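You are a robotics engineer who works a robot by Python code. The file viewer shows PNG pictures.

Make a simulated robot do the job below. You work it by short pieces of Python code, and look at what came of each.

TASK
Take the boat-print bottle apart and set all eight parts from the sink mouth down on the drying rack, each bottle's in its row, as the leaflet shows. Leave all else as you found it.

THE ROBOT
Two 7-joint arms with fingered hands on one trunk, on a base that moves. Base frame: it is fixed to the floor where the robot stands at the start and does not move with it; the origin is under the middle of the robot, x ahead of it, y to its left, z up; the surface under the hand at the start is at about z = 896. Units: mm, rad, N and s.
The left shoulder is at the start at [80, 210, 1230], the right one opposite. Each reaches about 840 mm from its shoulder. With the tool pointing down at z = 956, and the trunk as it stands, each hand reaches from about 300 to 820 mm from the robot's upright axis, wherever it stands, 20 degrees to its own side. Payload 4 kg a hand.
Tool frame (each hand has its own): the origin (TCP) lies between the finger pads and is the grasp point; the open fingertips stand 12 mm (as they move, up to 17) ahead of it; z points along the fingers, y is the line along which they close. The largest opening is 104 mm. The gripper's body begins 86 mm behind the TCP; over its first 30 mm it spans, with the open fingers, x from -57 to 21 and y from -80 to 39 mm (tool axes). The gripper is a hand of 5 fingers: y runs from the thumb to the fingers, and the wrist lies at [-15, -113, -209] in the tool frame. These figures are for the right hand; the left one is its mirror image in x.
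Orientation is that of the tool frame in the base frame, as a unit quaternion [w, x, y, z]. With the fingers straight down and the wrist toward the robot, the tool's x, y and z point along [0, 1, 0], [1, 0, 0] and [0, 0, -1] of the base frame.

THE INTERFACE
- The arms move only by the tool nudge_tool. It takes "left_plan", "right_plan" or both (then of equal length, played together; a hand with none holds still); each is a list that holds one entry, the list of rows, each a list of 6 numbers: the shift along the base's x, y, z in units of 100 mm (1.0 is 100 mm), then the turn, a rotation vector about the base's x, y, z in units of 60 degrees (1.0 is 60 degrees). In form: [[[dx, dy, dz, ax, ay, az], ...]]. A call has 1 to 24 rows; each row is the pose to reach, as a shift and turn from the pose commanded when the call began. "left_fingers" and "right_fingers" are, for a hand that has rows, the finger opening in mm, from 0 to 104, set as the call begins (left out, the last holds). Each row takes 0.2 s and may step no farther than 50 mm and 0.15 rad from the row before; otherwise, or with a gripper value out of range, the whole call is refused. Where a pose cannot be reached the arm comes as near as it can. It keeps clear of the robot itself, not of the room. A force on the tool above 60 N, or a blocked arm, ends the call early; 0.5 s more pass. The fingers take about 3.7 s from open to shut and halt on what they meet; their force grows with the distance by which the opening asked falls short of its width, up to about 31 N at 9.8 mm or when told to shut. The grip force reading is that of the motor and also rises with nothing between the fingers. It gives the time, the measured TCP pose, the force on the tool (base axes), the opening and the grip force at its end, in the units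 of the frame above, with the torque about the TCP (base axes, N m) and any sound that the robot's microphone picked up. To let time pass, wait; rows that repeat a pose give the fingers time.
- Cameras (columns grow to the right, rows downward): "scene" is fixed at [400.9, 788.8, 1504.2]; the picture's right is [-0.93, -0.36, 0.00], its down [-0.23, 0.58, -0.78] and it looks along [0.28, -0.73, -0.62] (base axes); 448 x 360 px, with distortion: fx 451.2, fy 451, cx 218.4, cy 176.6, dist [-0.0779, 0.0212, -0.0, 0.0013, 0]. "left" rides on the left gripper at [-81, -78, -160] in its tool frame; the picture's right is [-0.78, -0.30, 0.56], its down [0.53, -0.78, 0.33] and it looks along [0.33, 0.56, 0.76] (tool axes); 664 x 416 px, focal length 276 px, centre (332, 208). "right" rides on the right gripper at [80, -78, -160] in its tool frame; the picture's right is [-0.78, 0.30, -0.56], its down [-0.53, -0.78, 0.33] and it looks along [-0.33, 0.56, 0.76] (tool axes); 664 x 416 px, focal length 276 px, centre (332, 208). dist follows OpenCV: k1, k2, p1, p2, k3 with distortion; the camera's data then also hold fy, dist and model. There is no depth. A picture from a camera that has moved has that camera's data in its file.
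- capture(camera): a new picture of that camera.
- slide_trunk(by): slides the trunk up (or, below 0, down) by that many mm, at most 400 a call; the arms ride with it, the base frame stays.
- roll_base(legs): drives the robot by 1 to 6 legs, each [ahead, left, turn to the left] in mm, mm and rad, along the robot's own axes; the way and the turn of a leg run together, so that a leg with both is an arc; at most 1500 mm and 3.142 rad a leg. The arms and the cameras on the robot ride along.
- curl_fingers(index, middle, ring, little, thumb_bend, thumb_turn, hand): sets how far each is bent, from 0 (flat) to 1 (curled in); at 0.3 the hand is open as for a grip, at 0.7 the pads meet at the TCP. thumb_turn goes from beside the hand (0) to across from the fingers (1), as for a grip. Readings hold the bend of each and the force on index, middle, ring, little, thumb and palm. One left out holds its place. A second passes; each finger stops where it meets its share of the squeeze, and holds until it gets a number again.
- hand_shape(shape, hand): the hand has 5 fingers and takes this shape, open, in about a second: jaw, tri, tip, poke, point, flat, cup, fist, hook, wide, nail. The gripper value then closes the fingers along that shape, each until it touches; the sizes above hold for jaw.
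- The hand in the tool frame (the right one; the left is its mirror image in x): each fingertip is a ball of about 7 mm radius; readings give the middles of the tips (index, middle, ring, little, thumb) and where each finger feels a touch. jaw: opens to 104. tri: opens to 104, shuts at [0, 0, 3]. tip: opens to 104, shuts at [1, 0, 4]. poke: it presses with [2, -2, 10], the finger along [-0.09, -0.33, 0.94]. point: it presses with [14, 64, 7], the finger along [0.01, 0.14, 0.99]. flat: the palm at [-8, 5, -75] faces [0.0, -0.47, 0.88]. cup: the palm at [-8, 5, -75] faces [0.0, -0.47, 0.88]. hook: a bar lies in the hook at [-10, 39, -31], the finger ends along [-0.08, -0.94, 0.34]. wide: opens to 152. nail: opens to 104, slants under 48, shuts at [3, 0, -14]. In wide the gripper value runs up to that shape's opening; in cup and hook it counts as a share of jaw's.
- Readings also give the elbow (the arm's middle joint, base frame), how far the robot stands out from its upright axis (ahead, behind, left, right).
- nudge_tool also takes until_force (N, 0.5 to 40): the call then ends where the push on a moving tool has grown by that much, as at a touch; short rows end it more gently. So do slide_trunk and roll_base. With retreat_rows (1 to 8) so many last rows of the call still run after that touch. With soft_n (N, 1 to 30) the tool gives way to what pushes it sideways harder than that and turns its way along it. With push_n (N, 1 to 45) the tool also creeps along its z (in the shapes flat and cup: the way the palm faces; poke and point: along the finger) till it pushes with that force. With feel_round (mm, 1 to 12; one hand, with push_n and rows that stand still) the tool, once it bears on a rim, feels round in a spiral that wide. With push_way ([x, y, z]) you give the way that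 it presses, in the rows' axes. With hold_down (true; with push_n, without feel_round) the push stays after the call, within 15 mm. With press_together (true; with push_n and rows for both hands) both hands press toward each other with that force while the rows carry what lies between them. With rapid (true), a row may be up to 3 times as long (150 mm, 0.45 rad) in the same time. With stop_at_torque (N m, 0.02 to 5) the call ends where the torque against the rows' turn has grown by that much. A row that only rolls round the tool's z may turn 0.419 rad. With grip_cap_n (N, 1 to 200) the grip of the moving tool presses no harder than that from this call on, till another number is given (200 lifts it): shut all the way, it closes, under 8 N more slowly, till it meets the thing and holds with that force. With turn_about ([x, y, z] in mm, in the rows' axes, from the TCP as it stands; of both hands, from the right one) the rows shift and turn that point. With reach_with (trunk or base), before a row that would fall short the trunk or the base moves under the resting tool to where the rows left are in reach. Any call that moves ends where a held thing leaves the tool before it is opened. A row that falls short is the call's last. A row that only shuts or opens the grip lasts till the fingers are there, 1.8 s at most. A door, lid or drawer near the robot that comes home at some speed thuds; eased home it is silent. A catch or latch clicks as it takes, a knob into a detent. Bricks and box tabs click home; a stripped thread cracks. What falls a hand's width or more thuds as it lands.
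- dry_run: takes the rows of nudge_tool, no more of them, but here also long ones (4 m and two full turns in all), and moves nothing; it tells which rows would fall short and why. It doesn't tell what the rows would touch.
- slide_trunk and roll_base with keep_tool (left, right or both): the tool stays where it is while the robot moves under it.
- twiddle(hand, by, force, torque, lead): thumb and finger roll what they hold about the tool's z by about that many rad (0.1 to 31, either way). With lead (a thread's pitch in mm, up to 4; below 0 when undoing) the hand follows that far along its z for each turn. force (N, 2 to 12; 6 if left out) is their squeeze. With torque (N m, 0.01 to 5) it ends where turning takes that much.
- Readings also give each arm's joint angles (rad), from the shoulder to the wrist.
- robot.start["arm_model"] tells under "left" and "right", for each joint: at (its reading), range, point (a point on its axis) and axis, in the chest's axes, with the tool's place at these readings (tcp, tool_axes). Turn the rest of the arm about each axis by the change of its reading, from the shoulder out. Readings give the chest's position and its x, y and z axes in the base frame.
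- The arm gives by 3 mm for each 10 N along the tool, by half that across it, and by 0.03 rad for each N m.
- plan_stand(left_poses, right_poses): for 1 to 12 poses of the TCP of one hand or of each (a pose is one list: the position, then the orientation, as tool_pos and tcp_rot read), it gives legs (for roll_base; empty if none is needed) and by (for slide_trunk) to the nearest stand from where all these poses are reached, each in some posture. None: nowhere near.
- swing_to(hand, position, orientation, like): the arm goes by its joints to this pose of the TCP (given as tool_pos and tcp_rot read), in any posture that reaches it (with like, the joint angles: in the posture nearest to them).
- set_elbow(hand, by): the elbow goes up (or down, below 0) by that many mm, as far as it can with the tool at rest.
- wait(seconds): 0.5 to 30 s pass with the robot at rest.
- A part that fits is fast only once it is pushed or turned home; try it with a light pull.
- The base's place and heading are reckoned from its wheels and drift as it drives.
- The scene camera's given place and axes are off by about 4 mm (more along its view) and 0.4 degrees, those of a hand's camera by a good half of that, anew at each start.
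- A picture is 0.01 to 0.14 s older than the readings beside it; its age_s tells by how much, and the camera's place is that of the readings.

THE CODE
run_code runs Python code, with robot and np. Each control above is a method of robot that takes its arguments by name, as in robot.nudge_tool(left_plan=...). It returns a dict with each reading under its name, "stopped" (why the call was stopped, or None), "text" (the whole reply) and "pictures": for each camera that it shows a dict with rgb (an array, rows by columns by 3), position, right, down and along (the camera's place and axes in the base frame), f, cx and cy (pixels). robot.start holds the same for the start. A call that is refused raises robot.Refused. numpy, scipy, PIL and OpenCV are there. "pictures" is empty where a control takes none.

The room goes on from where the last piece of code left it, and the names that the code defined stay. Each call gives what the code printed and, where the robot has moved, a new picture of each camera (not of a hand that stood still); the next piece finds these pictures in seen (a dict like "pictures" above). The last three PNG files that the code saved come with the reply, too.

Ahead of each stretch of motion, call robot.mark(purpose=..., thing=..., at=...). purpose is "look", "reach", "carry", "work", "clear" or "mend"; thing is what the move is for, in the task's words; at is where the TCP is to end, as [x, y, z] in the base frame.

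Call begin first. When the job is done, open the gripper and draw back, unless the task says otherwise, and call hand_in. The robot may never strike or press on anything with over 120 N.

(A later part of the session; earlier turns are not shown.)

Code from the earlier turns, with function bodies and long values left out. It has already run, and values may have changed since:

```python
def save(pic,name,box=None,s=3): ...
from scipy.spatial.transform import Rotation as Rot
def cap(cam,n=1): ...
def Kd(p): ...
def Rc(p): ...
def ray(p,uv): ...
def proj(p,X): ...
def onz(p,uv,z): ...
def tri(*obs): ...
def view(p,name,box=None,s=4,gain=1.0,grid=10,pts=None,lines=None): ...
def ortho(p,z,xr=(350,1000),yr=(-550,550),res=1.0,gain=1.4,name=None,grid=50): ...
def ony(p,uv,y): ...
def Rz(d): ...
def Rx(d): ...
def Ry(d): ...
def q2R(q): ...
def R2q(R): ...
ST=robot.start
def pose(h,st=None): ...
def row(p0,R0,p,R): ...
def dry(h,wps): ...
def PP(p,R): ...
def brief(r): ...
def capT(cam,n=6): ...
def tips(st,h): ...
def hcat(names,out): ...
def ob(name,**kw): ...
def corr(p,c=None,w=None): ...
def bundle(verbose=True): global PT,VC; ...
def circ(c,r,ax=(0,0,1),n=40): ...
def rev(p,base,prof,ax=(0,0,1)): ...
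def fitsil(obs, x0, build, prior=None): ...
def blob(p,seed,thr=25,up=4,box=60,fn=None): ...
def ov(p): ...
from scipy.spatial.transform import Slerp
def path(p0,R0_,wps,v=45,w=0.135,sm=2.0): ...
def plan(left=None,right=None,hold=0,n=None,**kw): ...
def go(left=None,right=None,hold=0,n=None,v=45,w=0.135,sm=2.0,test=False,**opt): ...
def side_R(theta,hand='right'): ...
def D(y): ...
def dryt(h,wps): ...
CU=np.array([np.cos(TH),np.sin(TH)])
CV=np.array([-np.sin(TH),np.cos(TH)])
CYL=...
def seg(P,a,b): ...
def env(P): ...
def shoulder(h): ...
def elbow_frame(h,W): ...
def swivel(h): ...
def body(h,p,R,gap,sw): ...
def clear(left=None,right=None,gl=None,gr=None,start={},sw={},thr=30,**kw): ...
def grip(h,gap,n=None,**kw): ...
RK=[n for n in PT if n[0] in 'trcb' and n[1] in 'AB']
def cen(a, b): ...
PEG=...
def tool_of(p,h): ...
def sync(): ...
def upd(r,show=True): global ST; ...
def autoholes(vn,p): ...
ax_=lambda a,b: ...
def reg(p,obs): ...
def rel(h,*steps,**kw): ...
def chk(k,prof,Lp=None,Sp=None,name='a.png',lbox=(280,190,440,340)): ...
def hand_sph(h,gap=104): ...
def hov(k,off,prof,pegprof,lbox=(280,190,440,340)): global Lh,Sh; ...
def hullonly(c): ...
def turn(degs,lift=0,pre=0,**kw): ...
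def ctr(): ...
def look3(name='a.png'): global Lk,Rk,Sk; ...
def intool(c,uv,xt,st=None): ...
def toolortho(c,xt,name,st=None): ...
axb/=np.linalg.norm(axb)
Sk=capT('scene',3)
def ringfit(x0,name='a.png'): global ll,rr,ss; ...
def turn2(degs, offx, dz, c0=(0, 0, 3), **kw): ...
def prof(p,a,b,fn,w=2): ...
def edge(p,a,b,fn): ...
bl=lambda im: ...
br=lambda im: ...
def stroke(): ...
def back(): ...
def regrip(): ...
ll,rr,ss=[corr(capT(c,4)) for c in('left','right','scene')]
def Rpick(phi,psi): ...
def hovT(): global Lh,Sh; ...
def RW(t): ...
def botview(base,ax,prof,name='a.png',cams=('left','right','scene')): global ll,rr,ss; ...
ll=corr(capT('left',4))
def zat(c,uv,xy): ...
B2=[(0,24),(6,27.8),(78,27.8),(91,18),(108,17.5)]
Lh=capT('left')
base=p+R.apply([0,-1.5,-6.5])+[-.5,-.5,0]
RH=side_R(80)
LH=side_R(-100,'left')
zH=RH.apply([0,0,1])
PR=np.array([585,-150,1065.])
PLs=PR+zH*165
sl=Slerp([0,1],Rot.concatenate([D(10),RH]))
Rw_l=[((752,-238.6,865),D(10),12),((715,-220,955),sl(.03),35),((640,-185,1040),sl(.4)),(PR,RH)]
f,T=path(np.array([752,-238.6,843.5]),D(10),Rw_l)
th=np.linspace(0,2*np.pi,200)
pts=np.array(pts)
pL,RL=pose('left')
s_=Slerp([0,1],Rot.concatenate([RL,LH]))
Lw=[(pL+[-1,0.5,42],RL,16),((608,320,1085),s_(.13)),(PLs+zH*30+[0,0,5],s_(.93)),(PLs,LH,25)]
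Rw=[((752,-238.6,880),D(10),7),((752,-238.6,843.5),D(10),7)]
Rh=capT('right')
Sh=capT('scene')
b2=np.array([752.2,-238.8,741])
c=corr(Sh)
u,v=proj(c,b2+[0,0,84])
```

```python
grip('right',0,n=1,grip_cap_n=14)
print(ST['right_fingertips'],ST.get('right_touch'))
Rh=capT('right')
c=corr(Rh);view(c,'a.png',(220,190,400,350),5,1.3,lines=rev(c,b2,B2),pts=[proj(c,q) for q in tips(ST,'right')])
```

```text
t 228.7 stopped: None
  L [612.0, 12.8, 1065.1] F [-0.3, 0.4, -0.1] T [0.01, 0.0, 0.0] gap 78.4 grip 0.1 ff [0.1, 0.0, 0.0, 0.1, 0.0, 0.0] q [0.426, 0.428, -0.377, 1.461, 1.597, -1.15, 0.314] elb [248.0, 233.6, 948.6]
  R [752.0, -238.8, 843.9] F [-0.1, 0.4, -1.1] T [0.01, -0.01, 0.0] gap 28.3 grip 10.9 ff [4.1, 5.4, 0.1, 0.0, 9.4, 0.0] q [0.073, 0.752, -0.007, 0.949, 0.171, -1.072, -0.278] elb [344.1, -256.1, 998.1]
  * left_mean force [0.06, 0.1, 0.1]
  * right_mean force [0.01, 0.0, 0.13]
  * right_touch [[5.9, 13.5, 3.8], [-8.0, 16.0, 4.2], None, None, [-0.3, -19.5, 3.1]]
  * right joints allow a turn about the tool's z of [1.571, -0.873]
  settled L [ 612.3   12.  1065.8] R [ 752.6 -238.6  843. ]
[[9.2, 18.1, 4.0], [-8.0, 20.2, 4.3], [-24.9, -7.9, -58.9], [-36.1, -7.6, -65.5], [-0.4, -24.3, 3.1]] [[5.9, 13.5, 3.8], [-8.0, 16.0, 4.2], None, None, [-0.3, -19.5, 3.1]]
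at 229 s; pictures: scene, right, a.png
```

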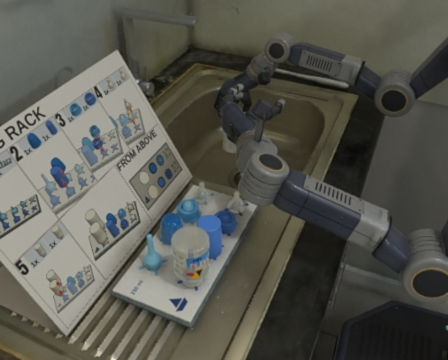

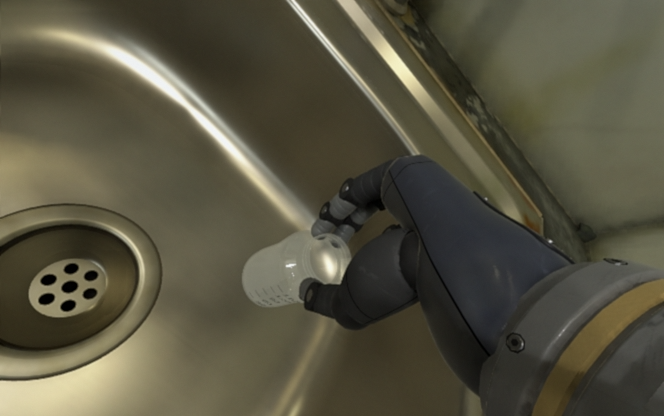

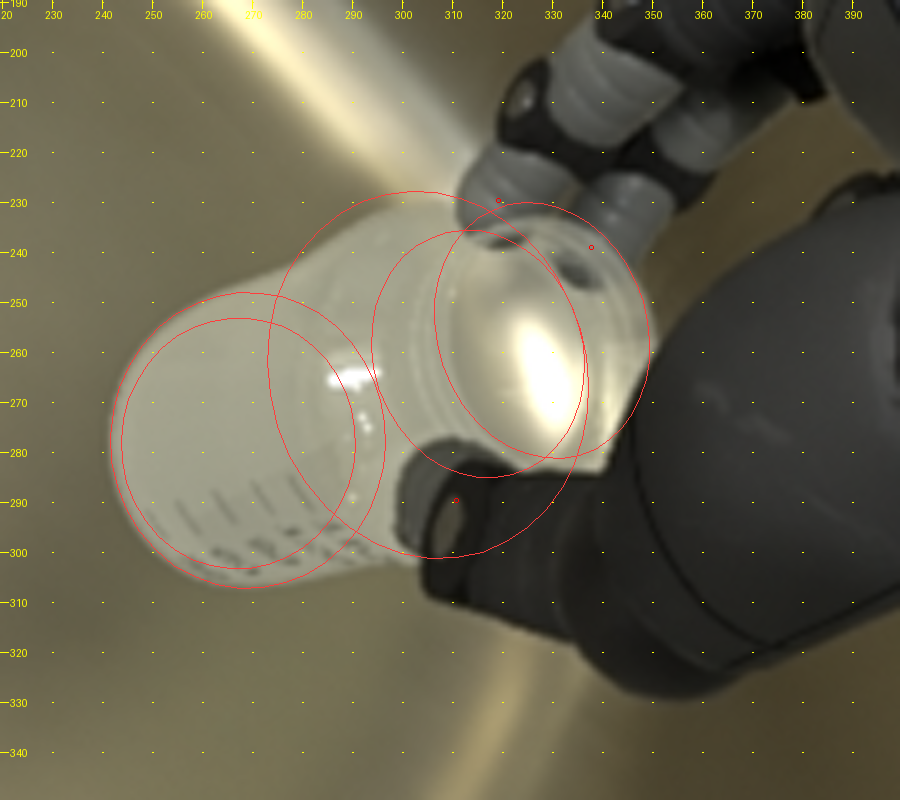

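```python
robot.mark(purpose='carry',thing='second bottle',at=PR.tolist())
clear(None,Rw_l,gl=78,gr=30)
go(None,Rw_l)
p,R=pose('right');ax2=-R.apply([0,0,1]);base2=p+R.apply([0,-1,102])
botview(base2,ax2,B2)
```

```text
clear: {('right', 'counter'): (22, 'knuckle', 0.0), ('right', 'bottle2'): (-14, 'thumb', 0.0)} swivel {'left': 11, 'right': 1}
t 233.0 stopped: None
  L [612.0, 12.9, 1065.0] F [0.1, -0.5, 0.5] T [-0.03, 0.0, -0.02] gap 78.4 grip 0.1 ff [0.0, 0.0, 0.0, 0.0, 0.0, 0.0] q [0.424, 0.429, -0.377, 1.456, 1.599, -1.15, 0.312] elb [248.4, 232.3, 947.1]
  R [585.2, -151.7, 1065.3] F [0.9, -0.1, -0.2] T [-0.01, 0.02, -0.02] gap 26.9 grip 14.2 ff [5.8, 7.5, 0.1, 0.1, 13.2, 0.0] q [-0.182, 0.159, 0.578, 1.792, 1.332, -1.197, 0.387] elb [183.8, -222.3, 932.1]
  * right_touch [[6.9, 12.8, 3.6], [-7.7, 15.5, 3.8], None, None, [0.3, -18.4, 2.6]]
  * right joints allow a turn about the tool's z of [2.967, -2.793]
  settled L [ 612.3   12.  1065.7] R [ 584.6 -151.3 1066.5]
at 233 s; pictures: scene, right, a.png
```

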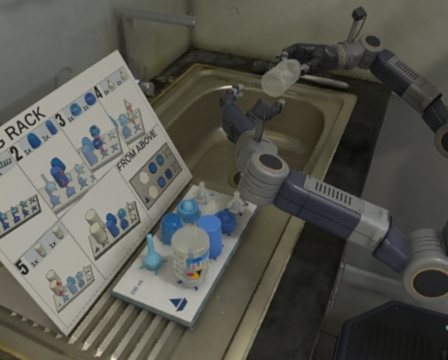

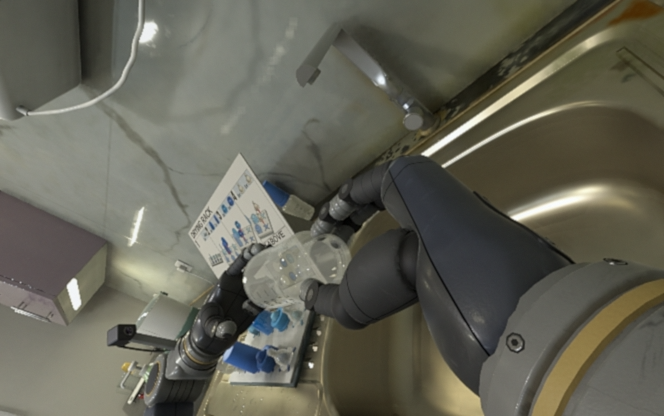

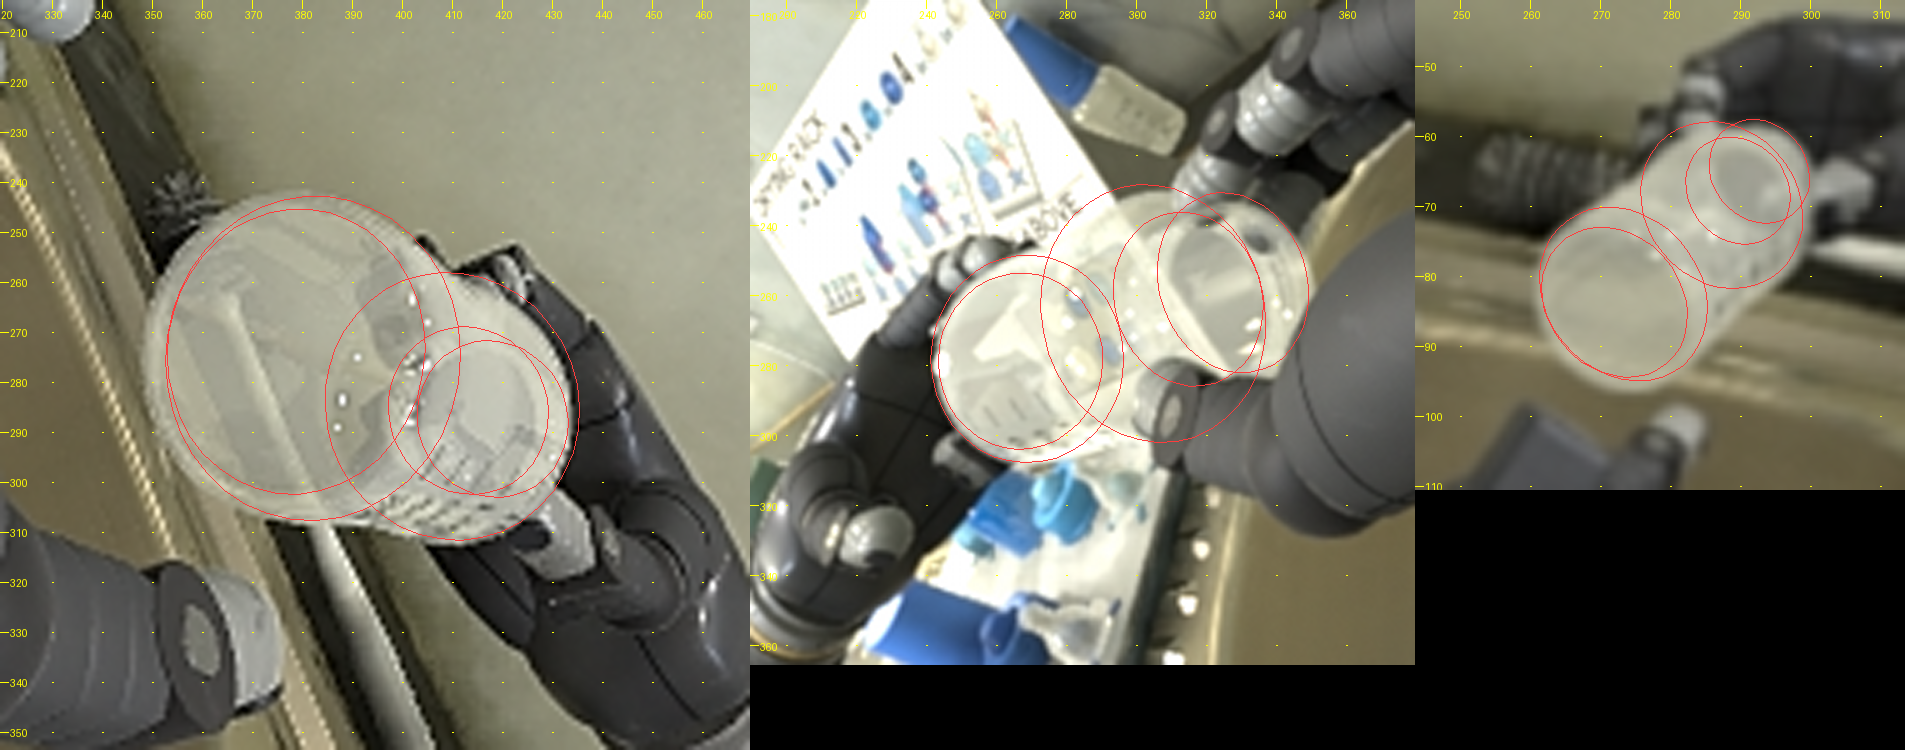

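```python
view(ll,'b.png',(340,230,450,325),8,1.4);view(ss,'c.png',(252,48,312,104),12,1.5);hcat(['b.png','c.png'],'a.png')
view(rr,'e.png',(230,215,360,320),8,1.1)
```

```text
at 233 s; pictures: a.png, e.png
```

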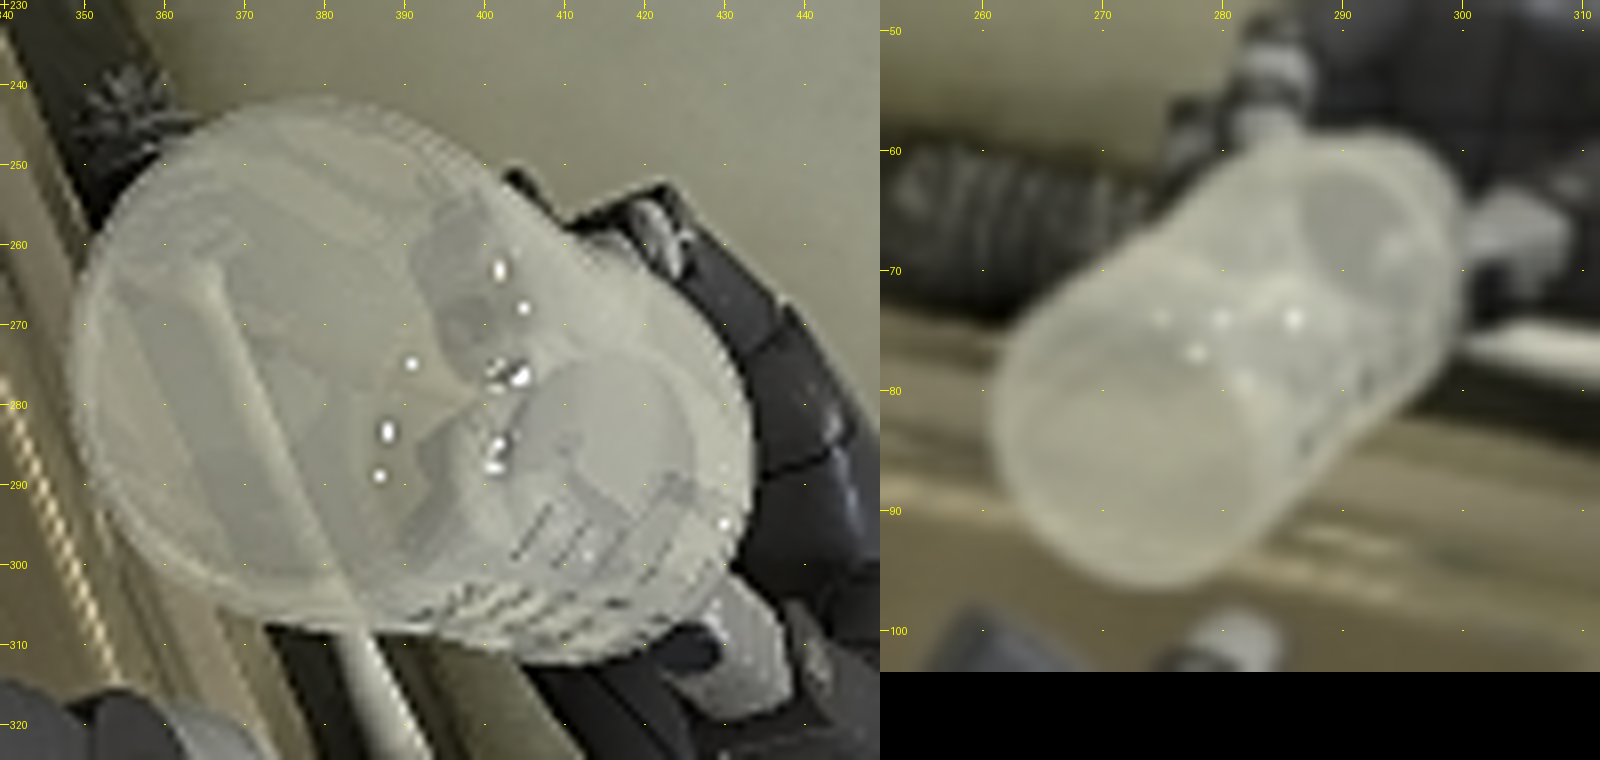

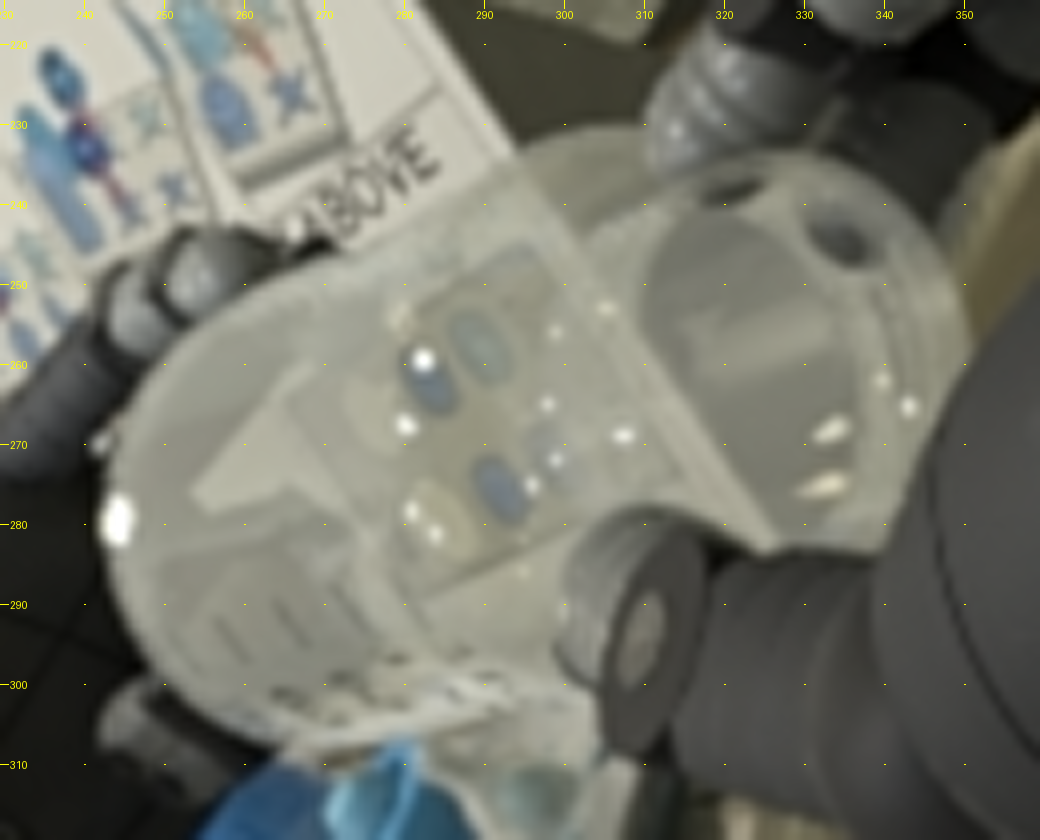

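```python
oL=[(348,278),(349.3,267),(352.7,258),(359.5,249),(365.5,244.8),(379,241.3),(390,244),(350.3,290),(357,299.5),(366,305),(373,307.2),(410,312.6),(420,309.6),(430.5,299.5),(433.7,287),(430.7,274),(424.5,265)]
oS=[(260.7,82.5),(262,77),(262.7,90),(268,95),(274,96.6),(280,94.7),(297,78.5),(299.8,72),(299.3,63.5),(296,59.5),(292,58.3),(281,60.7)]
oR=[(242.6,280),(243.6,269),(250,257.5),(258,251),(244.5,291),(250.5,301),(260,306.5),(305,230.2),(298,232),(328,233.2),(340,238.2),(347,246),(351,257)]
def bld(x):
    a=ax2+x[3]/100*RH.apply([1,0,0])+x[4]/100*RH.apply([0,1,0]);r=x[5]
    return x[:3],[(0,r-4),(2,r-1.2),(6,r),(78,r),(83,r-2),(91,18),(108,17.5)],a
x,e=fitsil([(ll,oL),(ss,oS),(rr,oR)],[*base2,0,0,27.8],bld,[20,20,20,20,20,2]);print(x,e,base2)
b_,pr_,a_=bld(x);a_=a_/np.linalg.norm(a_);print(a_.round(3).tolist(),LH.apply([0,0,1]).round(3).tolist())
x2,e2=fitsil([(ll,oL)],x,bld,[3,3,3,1,1,.2]);print(x2,e2)
botview(b_,a_,pr_)
```

```text
[ 602.6  -49.6 1064.8   -1.    -1.2   28.5] 0.5258578768597638 [ 601.4  -50.7 1066.7]
[-0.187, -0.982, -0.012] [-0.174, -0.985, -0.0]
[ 602.8  -49.4 1064.8   -0.7   -1.2   28.5] 0.34841251484174696
at 233 s; pictures: a.png
```

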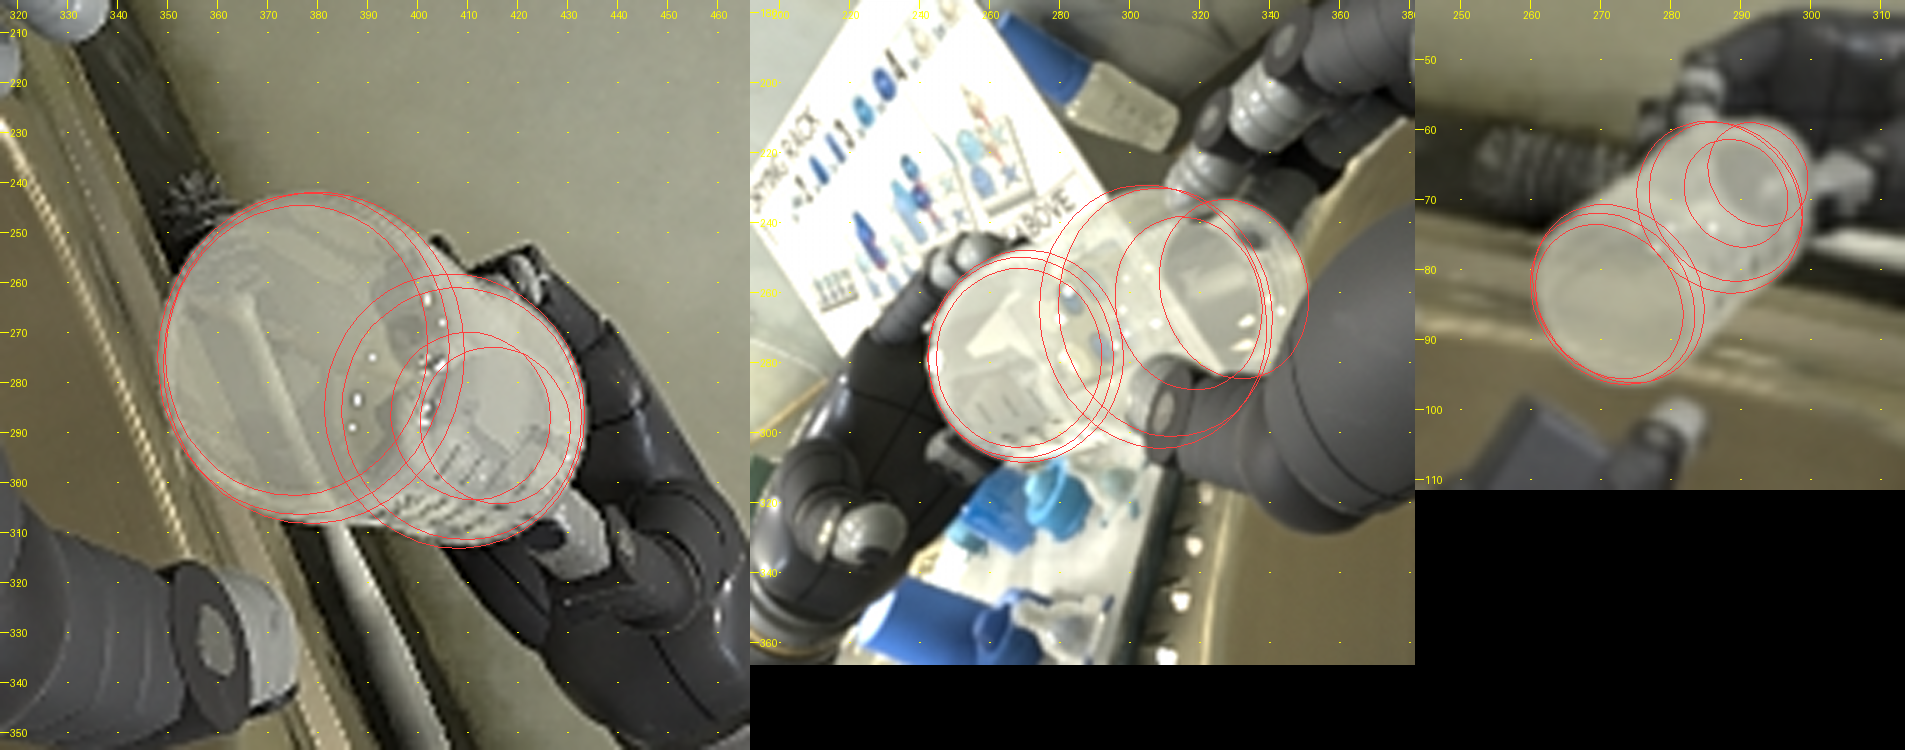

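```python
B2f=pr_;bb=(x[:3]+x2[:3])/2;aa=np.array([-.187,-.982,-.01]);aa/=np.linalg.norm(aa)
zl=LH.apply([0,0,1]);Rg=Rot.from_rotvec(np.cross(zl,aa))*LH
Pg=bb+aa*10+Rg.apply([0,1.5,0]);print(Pg)
robot.mark(purpose='reach',thing='second bottle (its base, from the right hand)',at=Pg.round(1).tolist())
go([(Pg-aa*15,Rg,22),(Pg,Rg,10)],None,sm=1.0)
botview(bb,aa,B2f)
p,R=pose('left');print(R.inv().apply(bb-p))
```

```text
[ 602.3  -59.6 1064.7]
t 234.7 stopped: None
  L [602.0, -60.1, 1062.8] F [-0.2, -0.2, 0.3] T [0.01, 0.02, -0.04] gap 78.4 grip 0.1 ff [0.0, 0.0, 0.0, 0.0, 0.0, 0.0] q [0.284, 0.403, -0.428, 1.497, 1.538, -0.984, 0.347] elb [248.2, 215.5, 945.4]
  R [584.0, -150.8, 1065.8] F [-0.3, -0.9, -0.4] T [-0.02, -0.01, -0.04] gap 26.7 grip 14.1 ff [5.8, 8.1, 0.1, 0.0, 14.2, 0.0] q [-0.183, 0.157, 0.576, 1.792, 1.332, -1.196, 0.386] elb [185.9, -224.2, 927.2]
  * right_touch [[7.6, 12.9, 3.7], [-7.5, 15.6, 4.1], None, None, [0.6, -18.7, 3.1]]
  * left joints allow a turn about the tool's z of [1.745, -2.443]
  settled L [ 603.   -59.1 1063.6] R [ 584.4 -150.8 1065.8]
[-1.1 -2.1 -9.4]
at 235 s; pictures: scene, left, a.png
```

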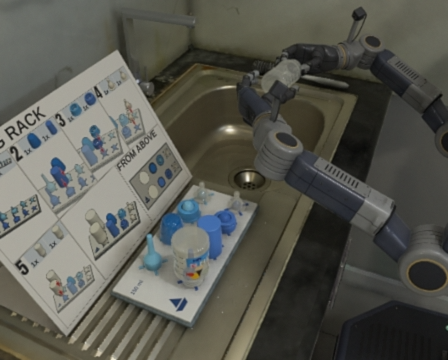

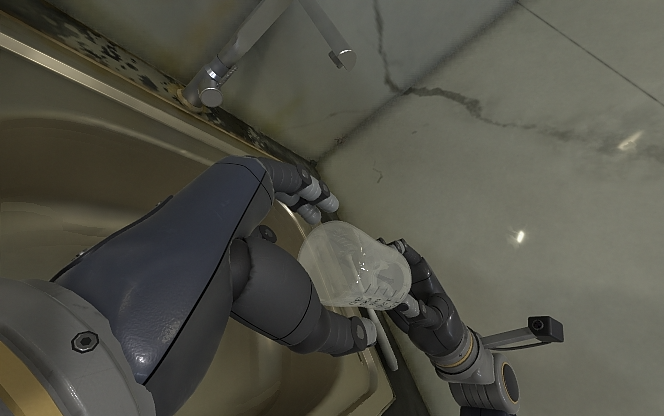

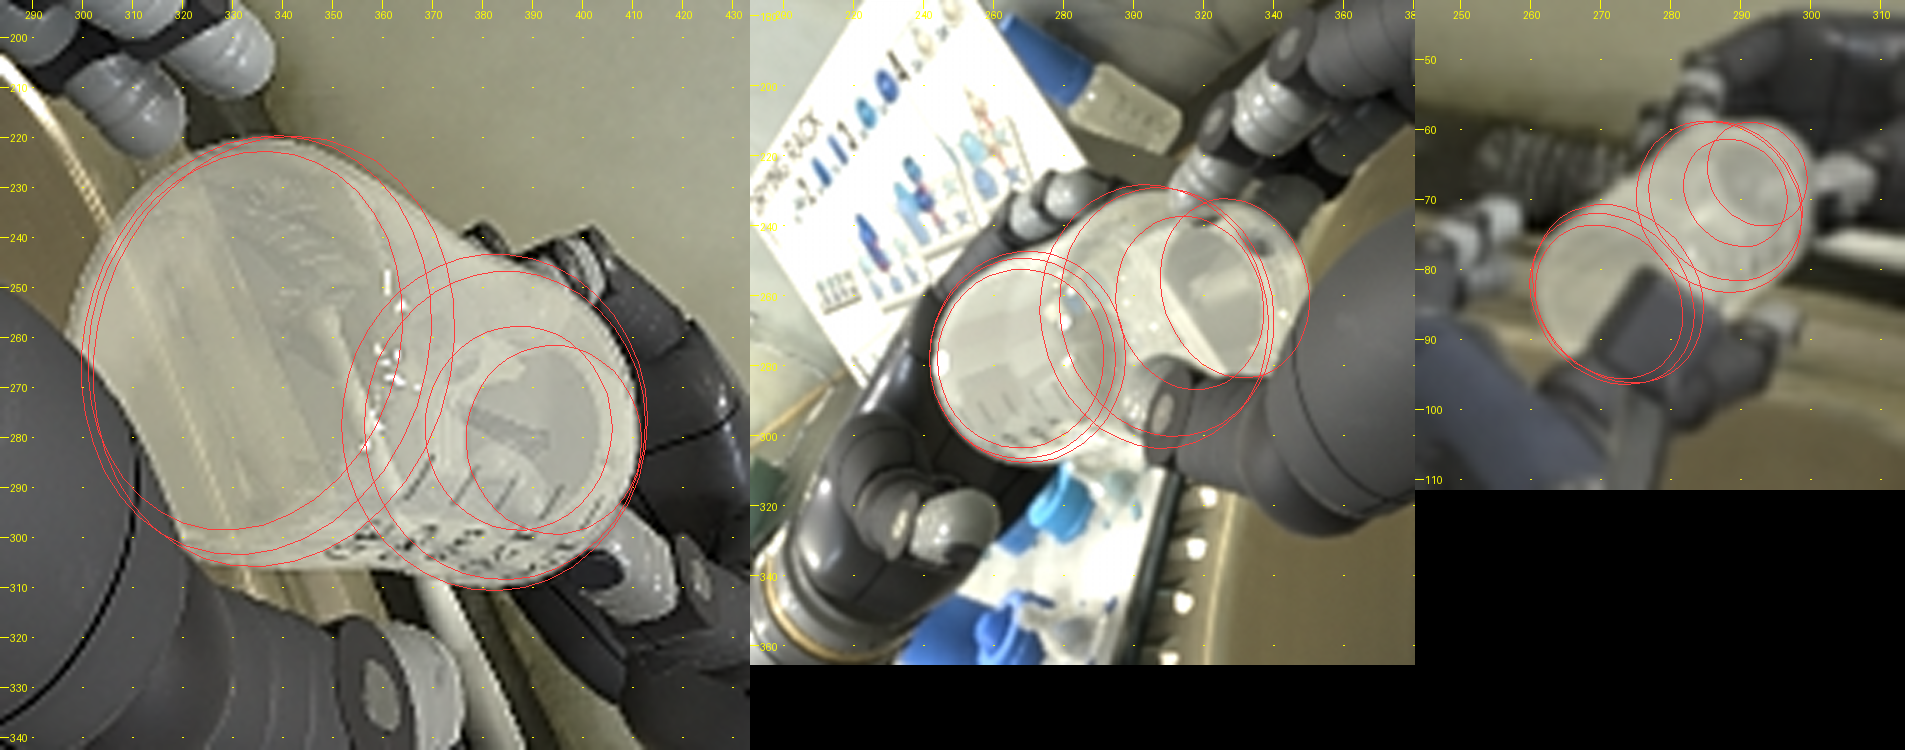

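```python
grip('left',0,n=2,grip_cap_n=14)
print(ST['left_fingertips'])
botview(bb,aa,B2f)
```

```text
t 237.0 stopped: None
  L [602.0, -60.5, 1063.1] F [-0.3, -0.2, -1.1] T [0.02, 0.02, 0.01] gap 46.3 grip 14.2 ff [6.0, 7.5, 0.0, 0.0, 13.5, 0.0] q [0.284, 0.403, -0.428, 1.497, 1.538, -0.983, 0.347] elb [248.2, 215.5, 945.4]
  R [584.0, -150.7, 1065.9] F [0.0, -0.7, -0.1] T [-0.01, 0.0, 0.03] gap 26.9 grip 14.6 ff [5.5, 8.2, 0.0, 0.0, 14.0, 0.1] q [-0.183, 0.157, 0.576, 1.792, 1.33, -1.196, 0.387] elb [184.8, -224.0, 929.0]
  * left_mean force [0.16, -0.22, 0.02]
  * left_touch [[-6.5, 23.5, 3.5], [7.2, 25.4, 3.8], None, None, [-0.6, -28.5, 3.0]]
  * right_mean force [0.11, -0.01, -0.22]
  * right_touch [[5.1, 13.1, 3.8], [-7.8, 16.1, 3.9], None, None, [-0.1, -19.3, 3.2]]
  * left joints allow a turn about the tool's z of [1.745, -2.443]
  settled L [ 602.9  -59.5 1063.9] R [ 584.8 -149.9 1064.6]
[[-9.3, 28.4, 4.2], [8.9, 29.5, 3.9], [24.9, -8.1, -61.2], [36.2, -6.7, -66.9], [-0.1, -33.0, 3.2]]
at 237 s; pictures: scene, left, a.png
```

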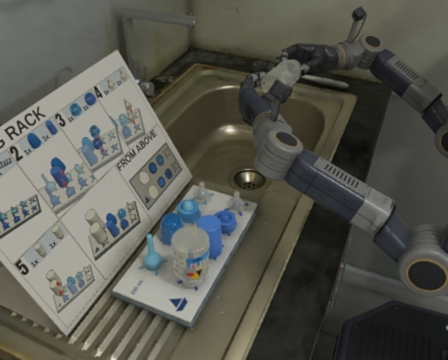

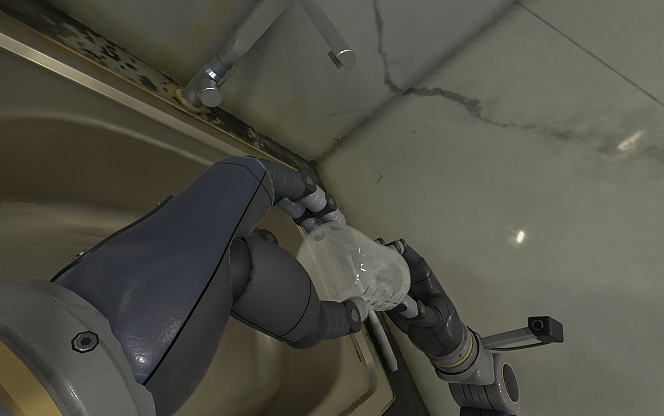

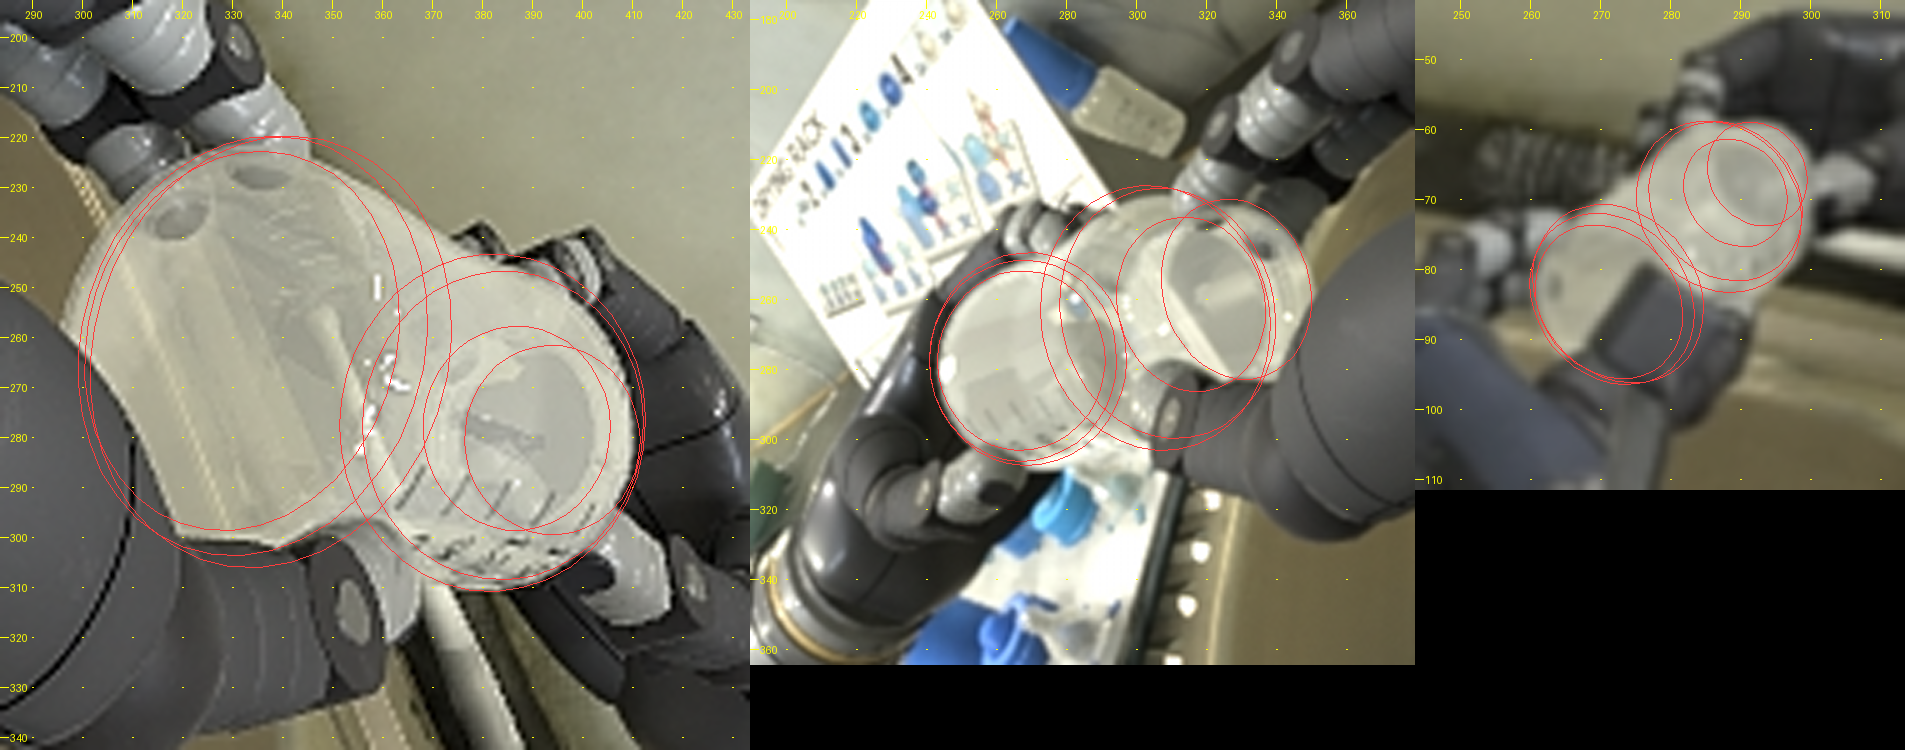

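```python
robot.mark(purpose='clear',thing='second bottle (handed to the left hand)',at=pose('right')[0].round(1).tolist())
grip('right',58,n=1)
botview(bb,aa,B2f)
CYL.pop('bottle2',None)
pL,RL=pose('left');pR,RR=pose('right');RB=D(-52);s_=Slerp([0,1],Rot.concatenate([RL,RB]))
PH=np.array([*PEG['bB'],1102])+RB.apply([0,2,0])
Lw=[(pL-aa*30,RL,15),((645,120,1110),s_(.5)),(PH+[-3,-35,14],RB),(PH,RB,20)]
Rw=[(pR+aa*30,RR,10),(pR+aa*60+[-30,0,10],RR,3.5)]
clear(Lw,Rw,gl=48,gr=58,thr=45);go(Lw,Rw,test=True)
f,T=path(pL,RL,Lw)
for u in np.linspace(0,1,13):
    p,R=f(u);b=p+R.apply([0,0,98]);e=env(b[None]);print(p.round(),b.round(),{k:round(float(v[0])) for k,v in e.items() if v[0]<70})
Lw2=Lw+[(PH-[0,0,95],RB,30)];go(Lw2,None,test=True);clear([(PH-[0,0,92],RB)],None,gl=70,start={'left':(PH,RB)},sw={'left':35},thr=45)
```

```text
t 239.5 stopped: None
  L [602.0, -60.4, 1063.1] F [-0.1, 0.0, 0.0] T [0.02, -0.01, -0.01] gap 45.8 grip 14.1 ff [6.0, 7.1, 0.0, 0.0, 13.3, 0.0] q [0.284, 0.403, -0.428, 1.497, 1.538, -0.984, 0.347] elb [248.2, 215.5, 945.4]
  R [584.0, -149.8, 1065.3] F [-0.2, -0.6, 0.2] T [-0.02, 0.01, 0.0] gap 58.1 grip 0.0 ff [0.0, 0.0, 0.0, 0.1, 0.0, 0.0] q [-0.187, 0.154, 0.574, 1.798, 1.33, -1.19, 0.389] elb [181.1, -222.8, 929.9]
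  * left_mean force [0.07, -0.18, 0.12]
  * left_touch [[-6.3, 24.1, 4.4], [7.7, 24.7, 4.1], None, None, [0.5, -28.8, 3.0]]
  * right_mean force [0.09, 0.04, 0.02]
  * right joints allow a turn about the tool's z of [2.967, -2.793]
  settled L [ 602.9  -59.4 1063.9] R [ 584.2 -150.  1065.6]
clear: {} swivel {'left': 10, 'right': -6}
19 rows; ['every row is in reach']
[ 603.  -59. 1064.] [ 584. -156. 1063.] {}
[ 605.  -51. 1064.] [ 586. -147. 1063.] {}
[ 610.  -26. 1066.] [ 590. -122. 1062.] {}
[ 618.    8. 1076.] [ 593.  -84. 1056.] {}
[ 627.   45. 1087.] [ 599.  -41. 1050.] {}
[ 636.   82. 1098.] [ 607.    5. 1045.] {}
[ 645.  121. 1108.] [ 617.   56. 1040.] {}
[ 654.  168. 1111.] [ 630.  117. 1031.] {}
[ 663.  217. 1113.] [ 645.  182. 1023.] {}
[ 673.  266. 1114.] [ 662.  248. 1019.] {'capB': 65, 'capA': 66}
[ 681.  313. 1114.] [ 679.  309. 1016.] {'pegbB': 52, 'capB': 58, 'capA': 67, 'botA': 57}
[ 685.  345. 1106.] [ 685.  345. 1008.] {'pegbB': 24, 'capB': 62, 'botA': 47}
[ 686.  356. 1102.] [ 686.  356. 1004.] {'pegbA': 70, 'pegbB': 19, 'capB': 66, 'botA': 46}
22 rows; ['every row is in reach']
clear: {('left', 'pegbA'): (44, 'thumb', 1.0), ('left', 'pegbB'): (30, 'thumb', 1.0), ('left', 'capB'): (44, 'tip', 1.0), ('left', 'botA'): (18, 'thumb', 0.95)} swivel {'left': 35, 'right': -6}
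at 239 s; pictures: scene, right, a.png
```

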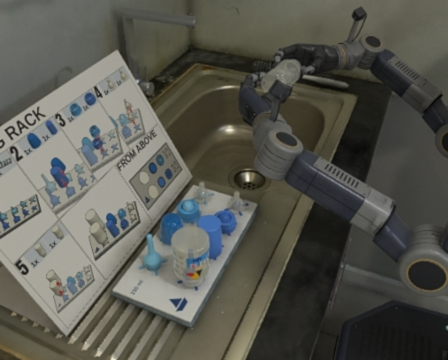

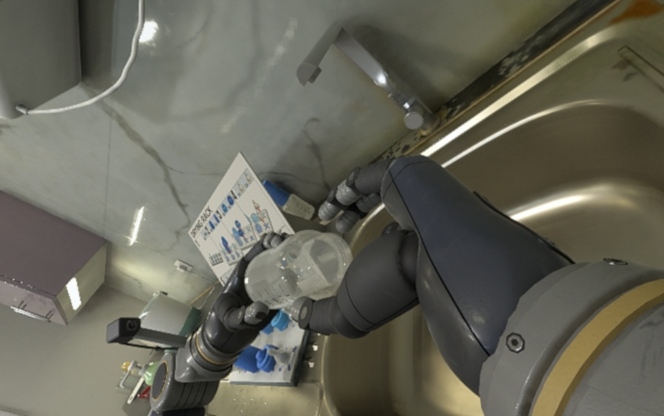

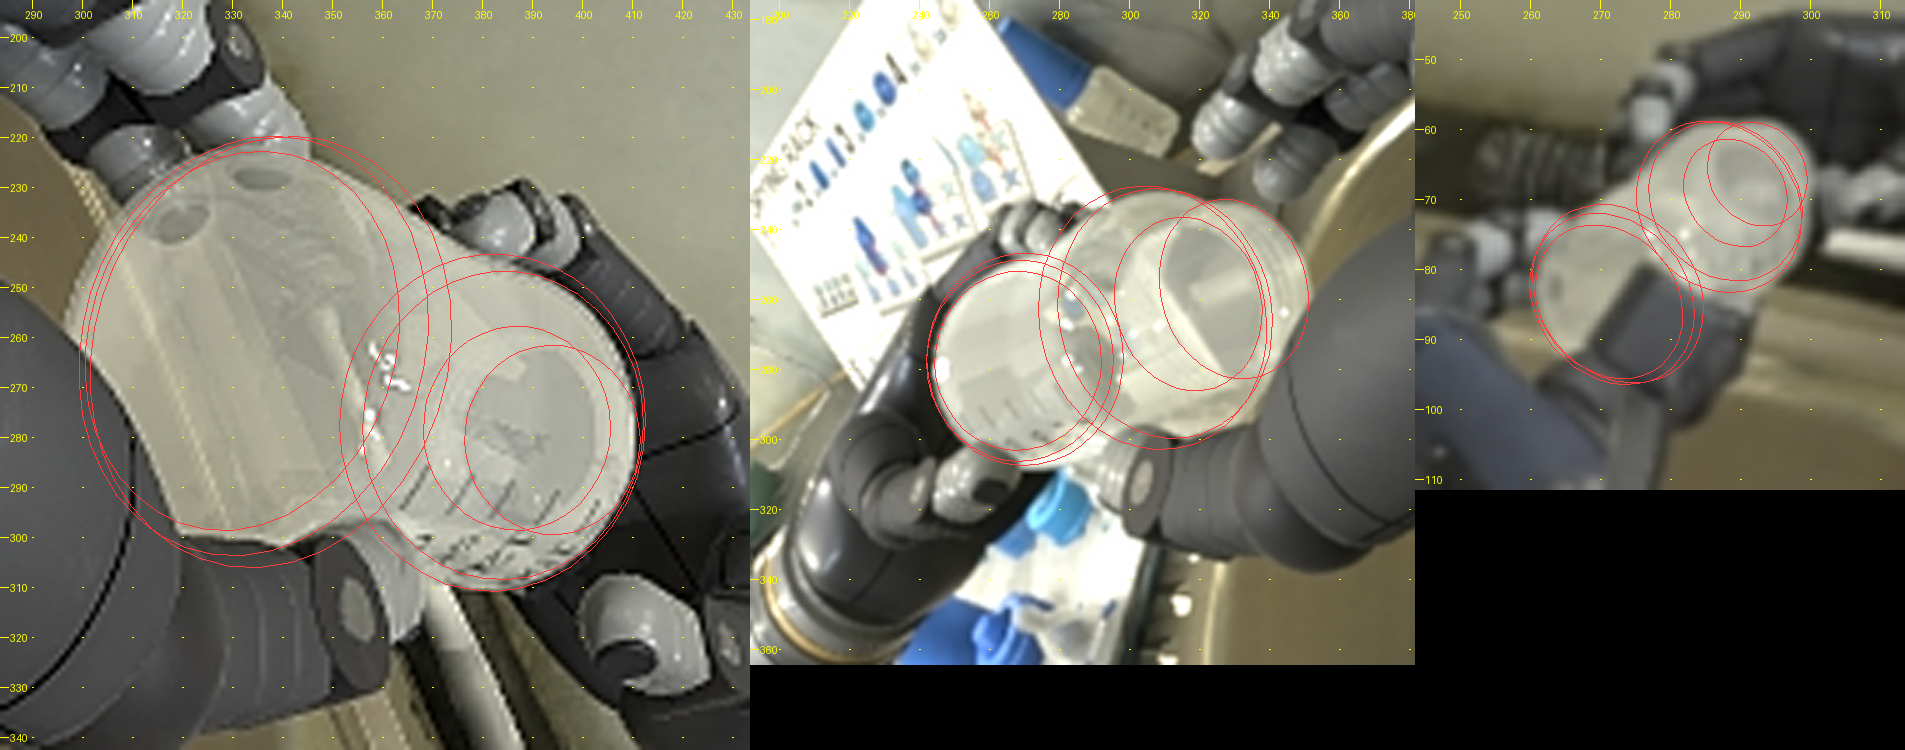

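```python
Rw=[(pR+aa*25,RR,10),(pR+aa*40+[-35,0,10],RR,2.8)]
robot.mark(purpose='carry',thing='second bottle',at=[round(PH[0],1),round(PH[1],1),1009])
go(Lw,Rw)
def look2(off=(0,-2,-11.5),name='a.png',tilt=(0,0)):
    global Lh,Sh,Rh,base,axb
    Lh=capT('left');Sh=capT('scene');Rh=capT('right');p,R=pose('left');base=p+R.apply(off);axb=R.apply([*tilt,1]);print('base',base,'mouth',base+108*axb,'peg',PEG['bB'])
    P=[PT[n] for n in RK]+[[*PEG['bB'],980]]
    for nm,ov in ((name,1),('f.png',0)):
        c=corr(Lh);view(c,'b.png',(285,200,455,350),5.5,1.4,lines=rev(c,base,B2f,axb) if ov else None,pts=[proj(c,q) for q in P] if ov else None)
        c=corr(Sh);view(c,'c.png',(105,150,200,285),6.5,1.5,lines=rev(c,base,B2f,axb) if ov else None,pts=[proj(c,q) for q in P] if ov else None)
        c=corr(Rh);u,v=proj(c,[*PEG['bB'],990]);view(c,'d.png',(u-40,v-40,u+40,v+40),5,1.3,lines=rev(c,base,B2f,axb) if ov else None,pts=[proj(c,q) for q in P] if ov else None)
        hcat(['b.png','c.png','d.png'],nm)
look2()
```

```text
t 244.4 stopped: None
  L [685.6, 359.1, 1101.8] F [0.7, 0.4, -0.2] T [0.04, 0.02, 0.02] gap 45.3 grip 14.3 ff [5.7, 7.2, 0.1, 0.0, 13.1, 0.0] q [0.731, 1.436, -0.609, 0.693, 1.288, -1.721, -1.051] elb [363.9, 386.6, 1174.1]
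  R [540.9, -190.0, 1075.1] F [-0.1, -0.2, 0.7] T [0.0, 0.02, 0.01] gap 58.1 grip 0.0 ff [0.0, 0.1, 0.0, 0.0, 0.0, 0.1] q [-0.082, 0.089, 0.644, 1.89, 1.417, -1.351, 0.405] elb [167.2, -226.4, 928.5]
  * left_touch [[-6.9, 23.8, 3.7], [7.4, 25.4, 4.2], None, None, [0.5, -27.6, 2.8]]
  * left joints allow a turn about the tool's z of [0.349, -3.142]
  * right joints allow a turn about the tool's z of [3.142, -2.967]
  settled L [ 685.9  358.8 1101. ] R [ 543.3 -188.4 1076.1]
base [ 684.7  360.5 1112.5] mouth [ 684.6  360.1 1004.5] peg (684.7, 357.9)
at 244 s; pictures: scene, right, left, a.png, f.png
```

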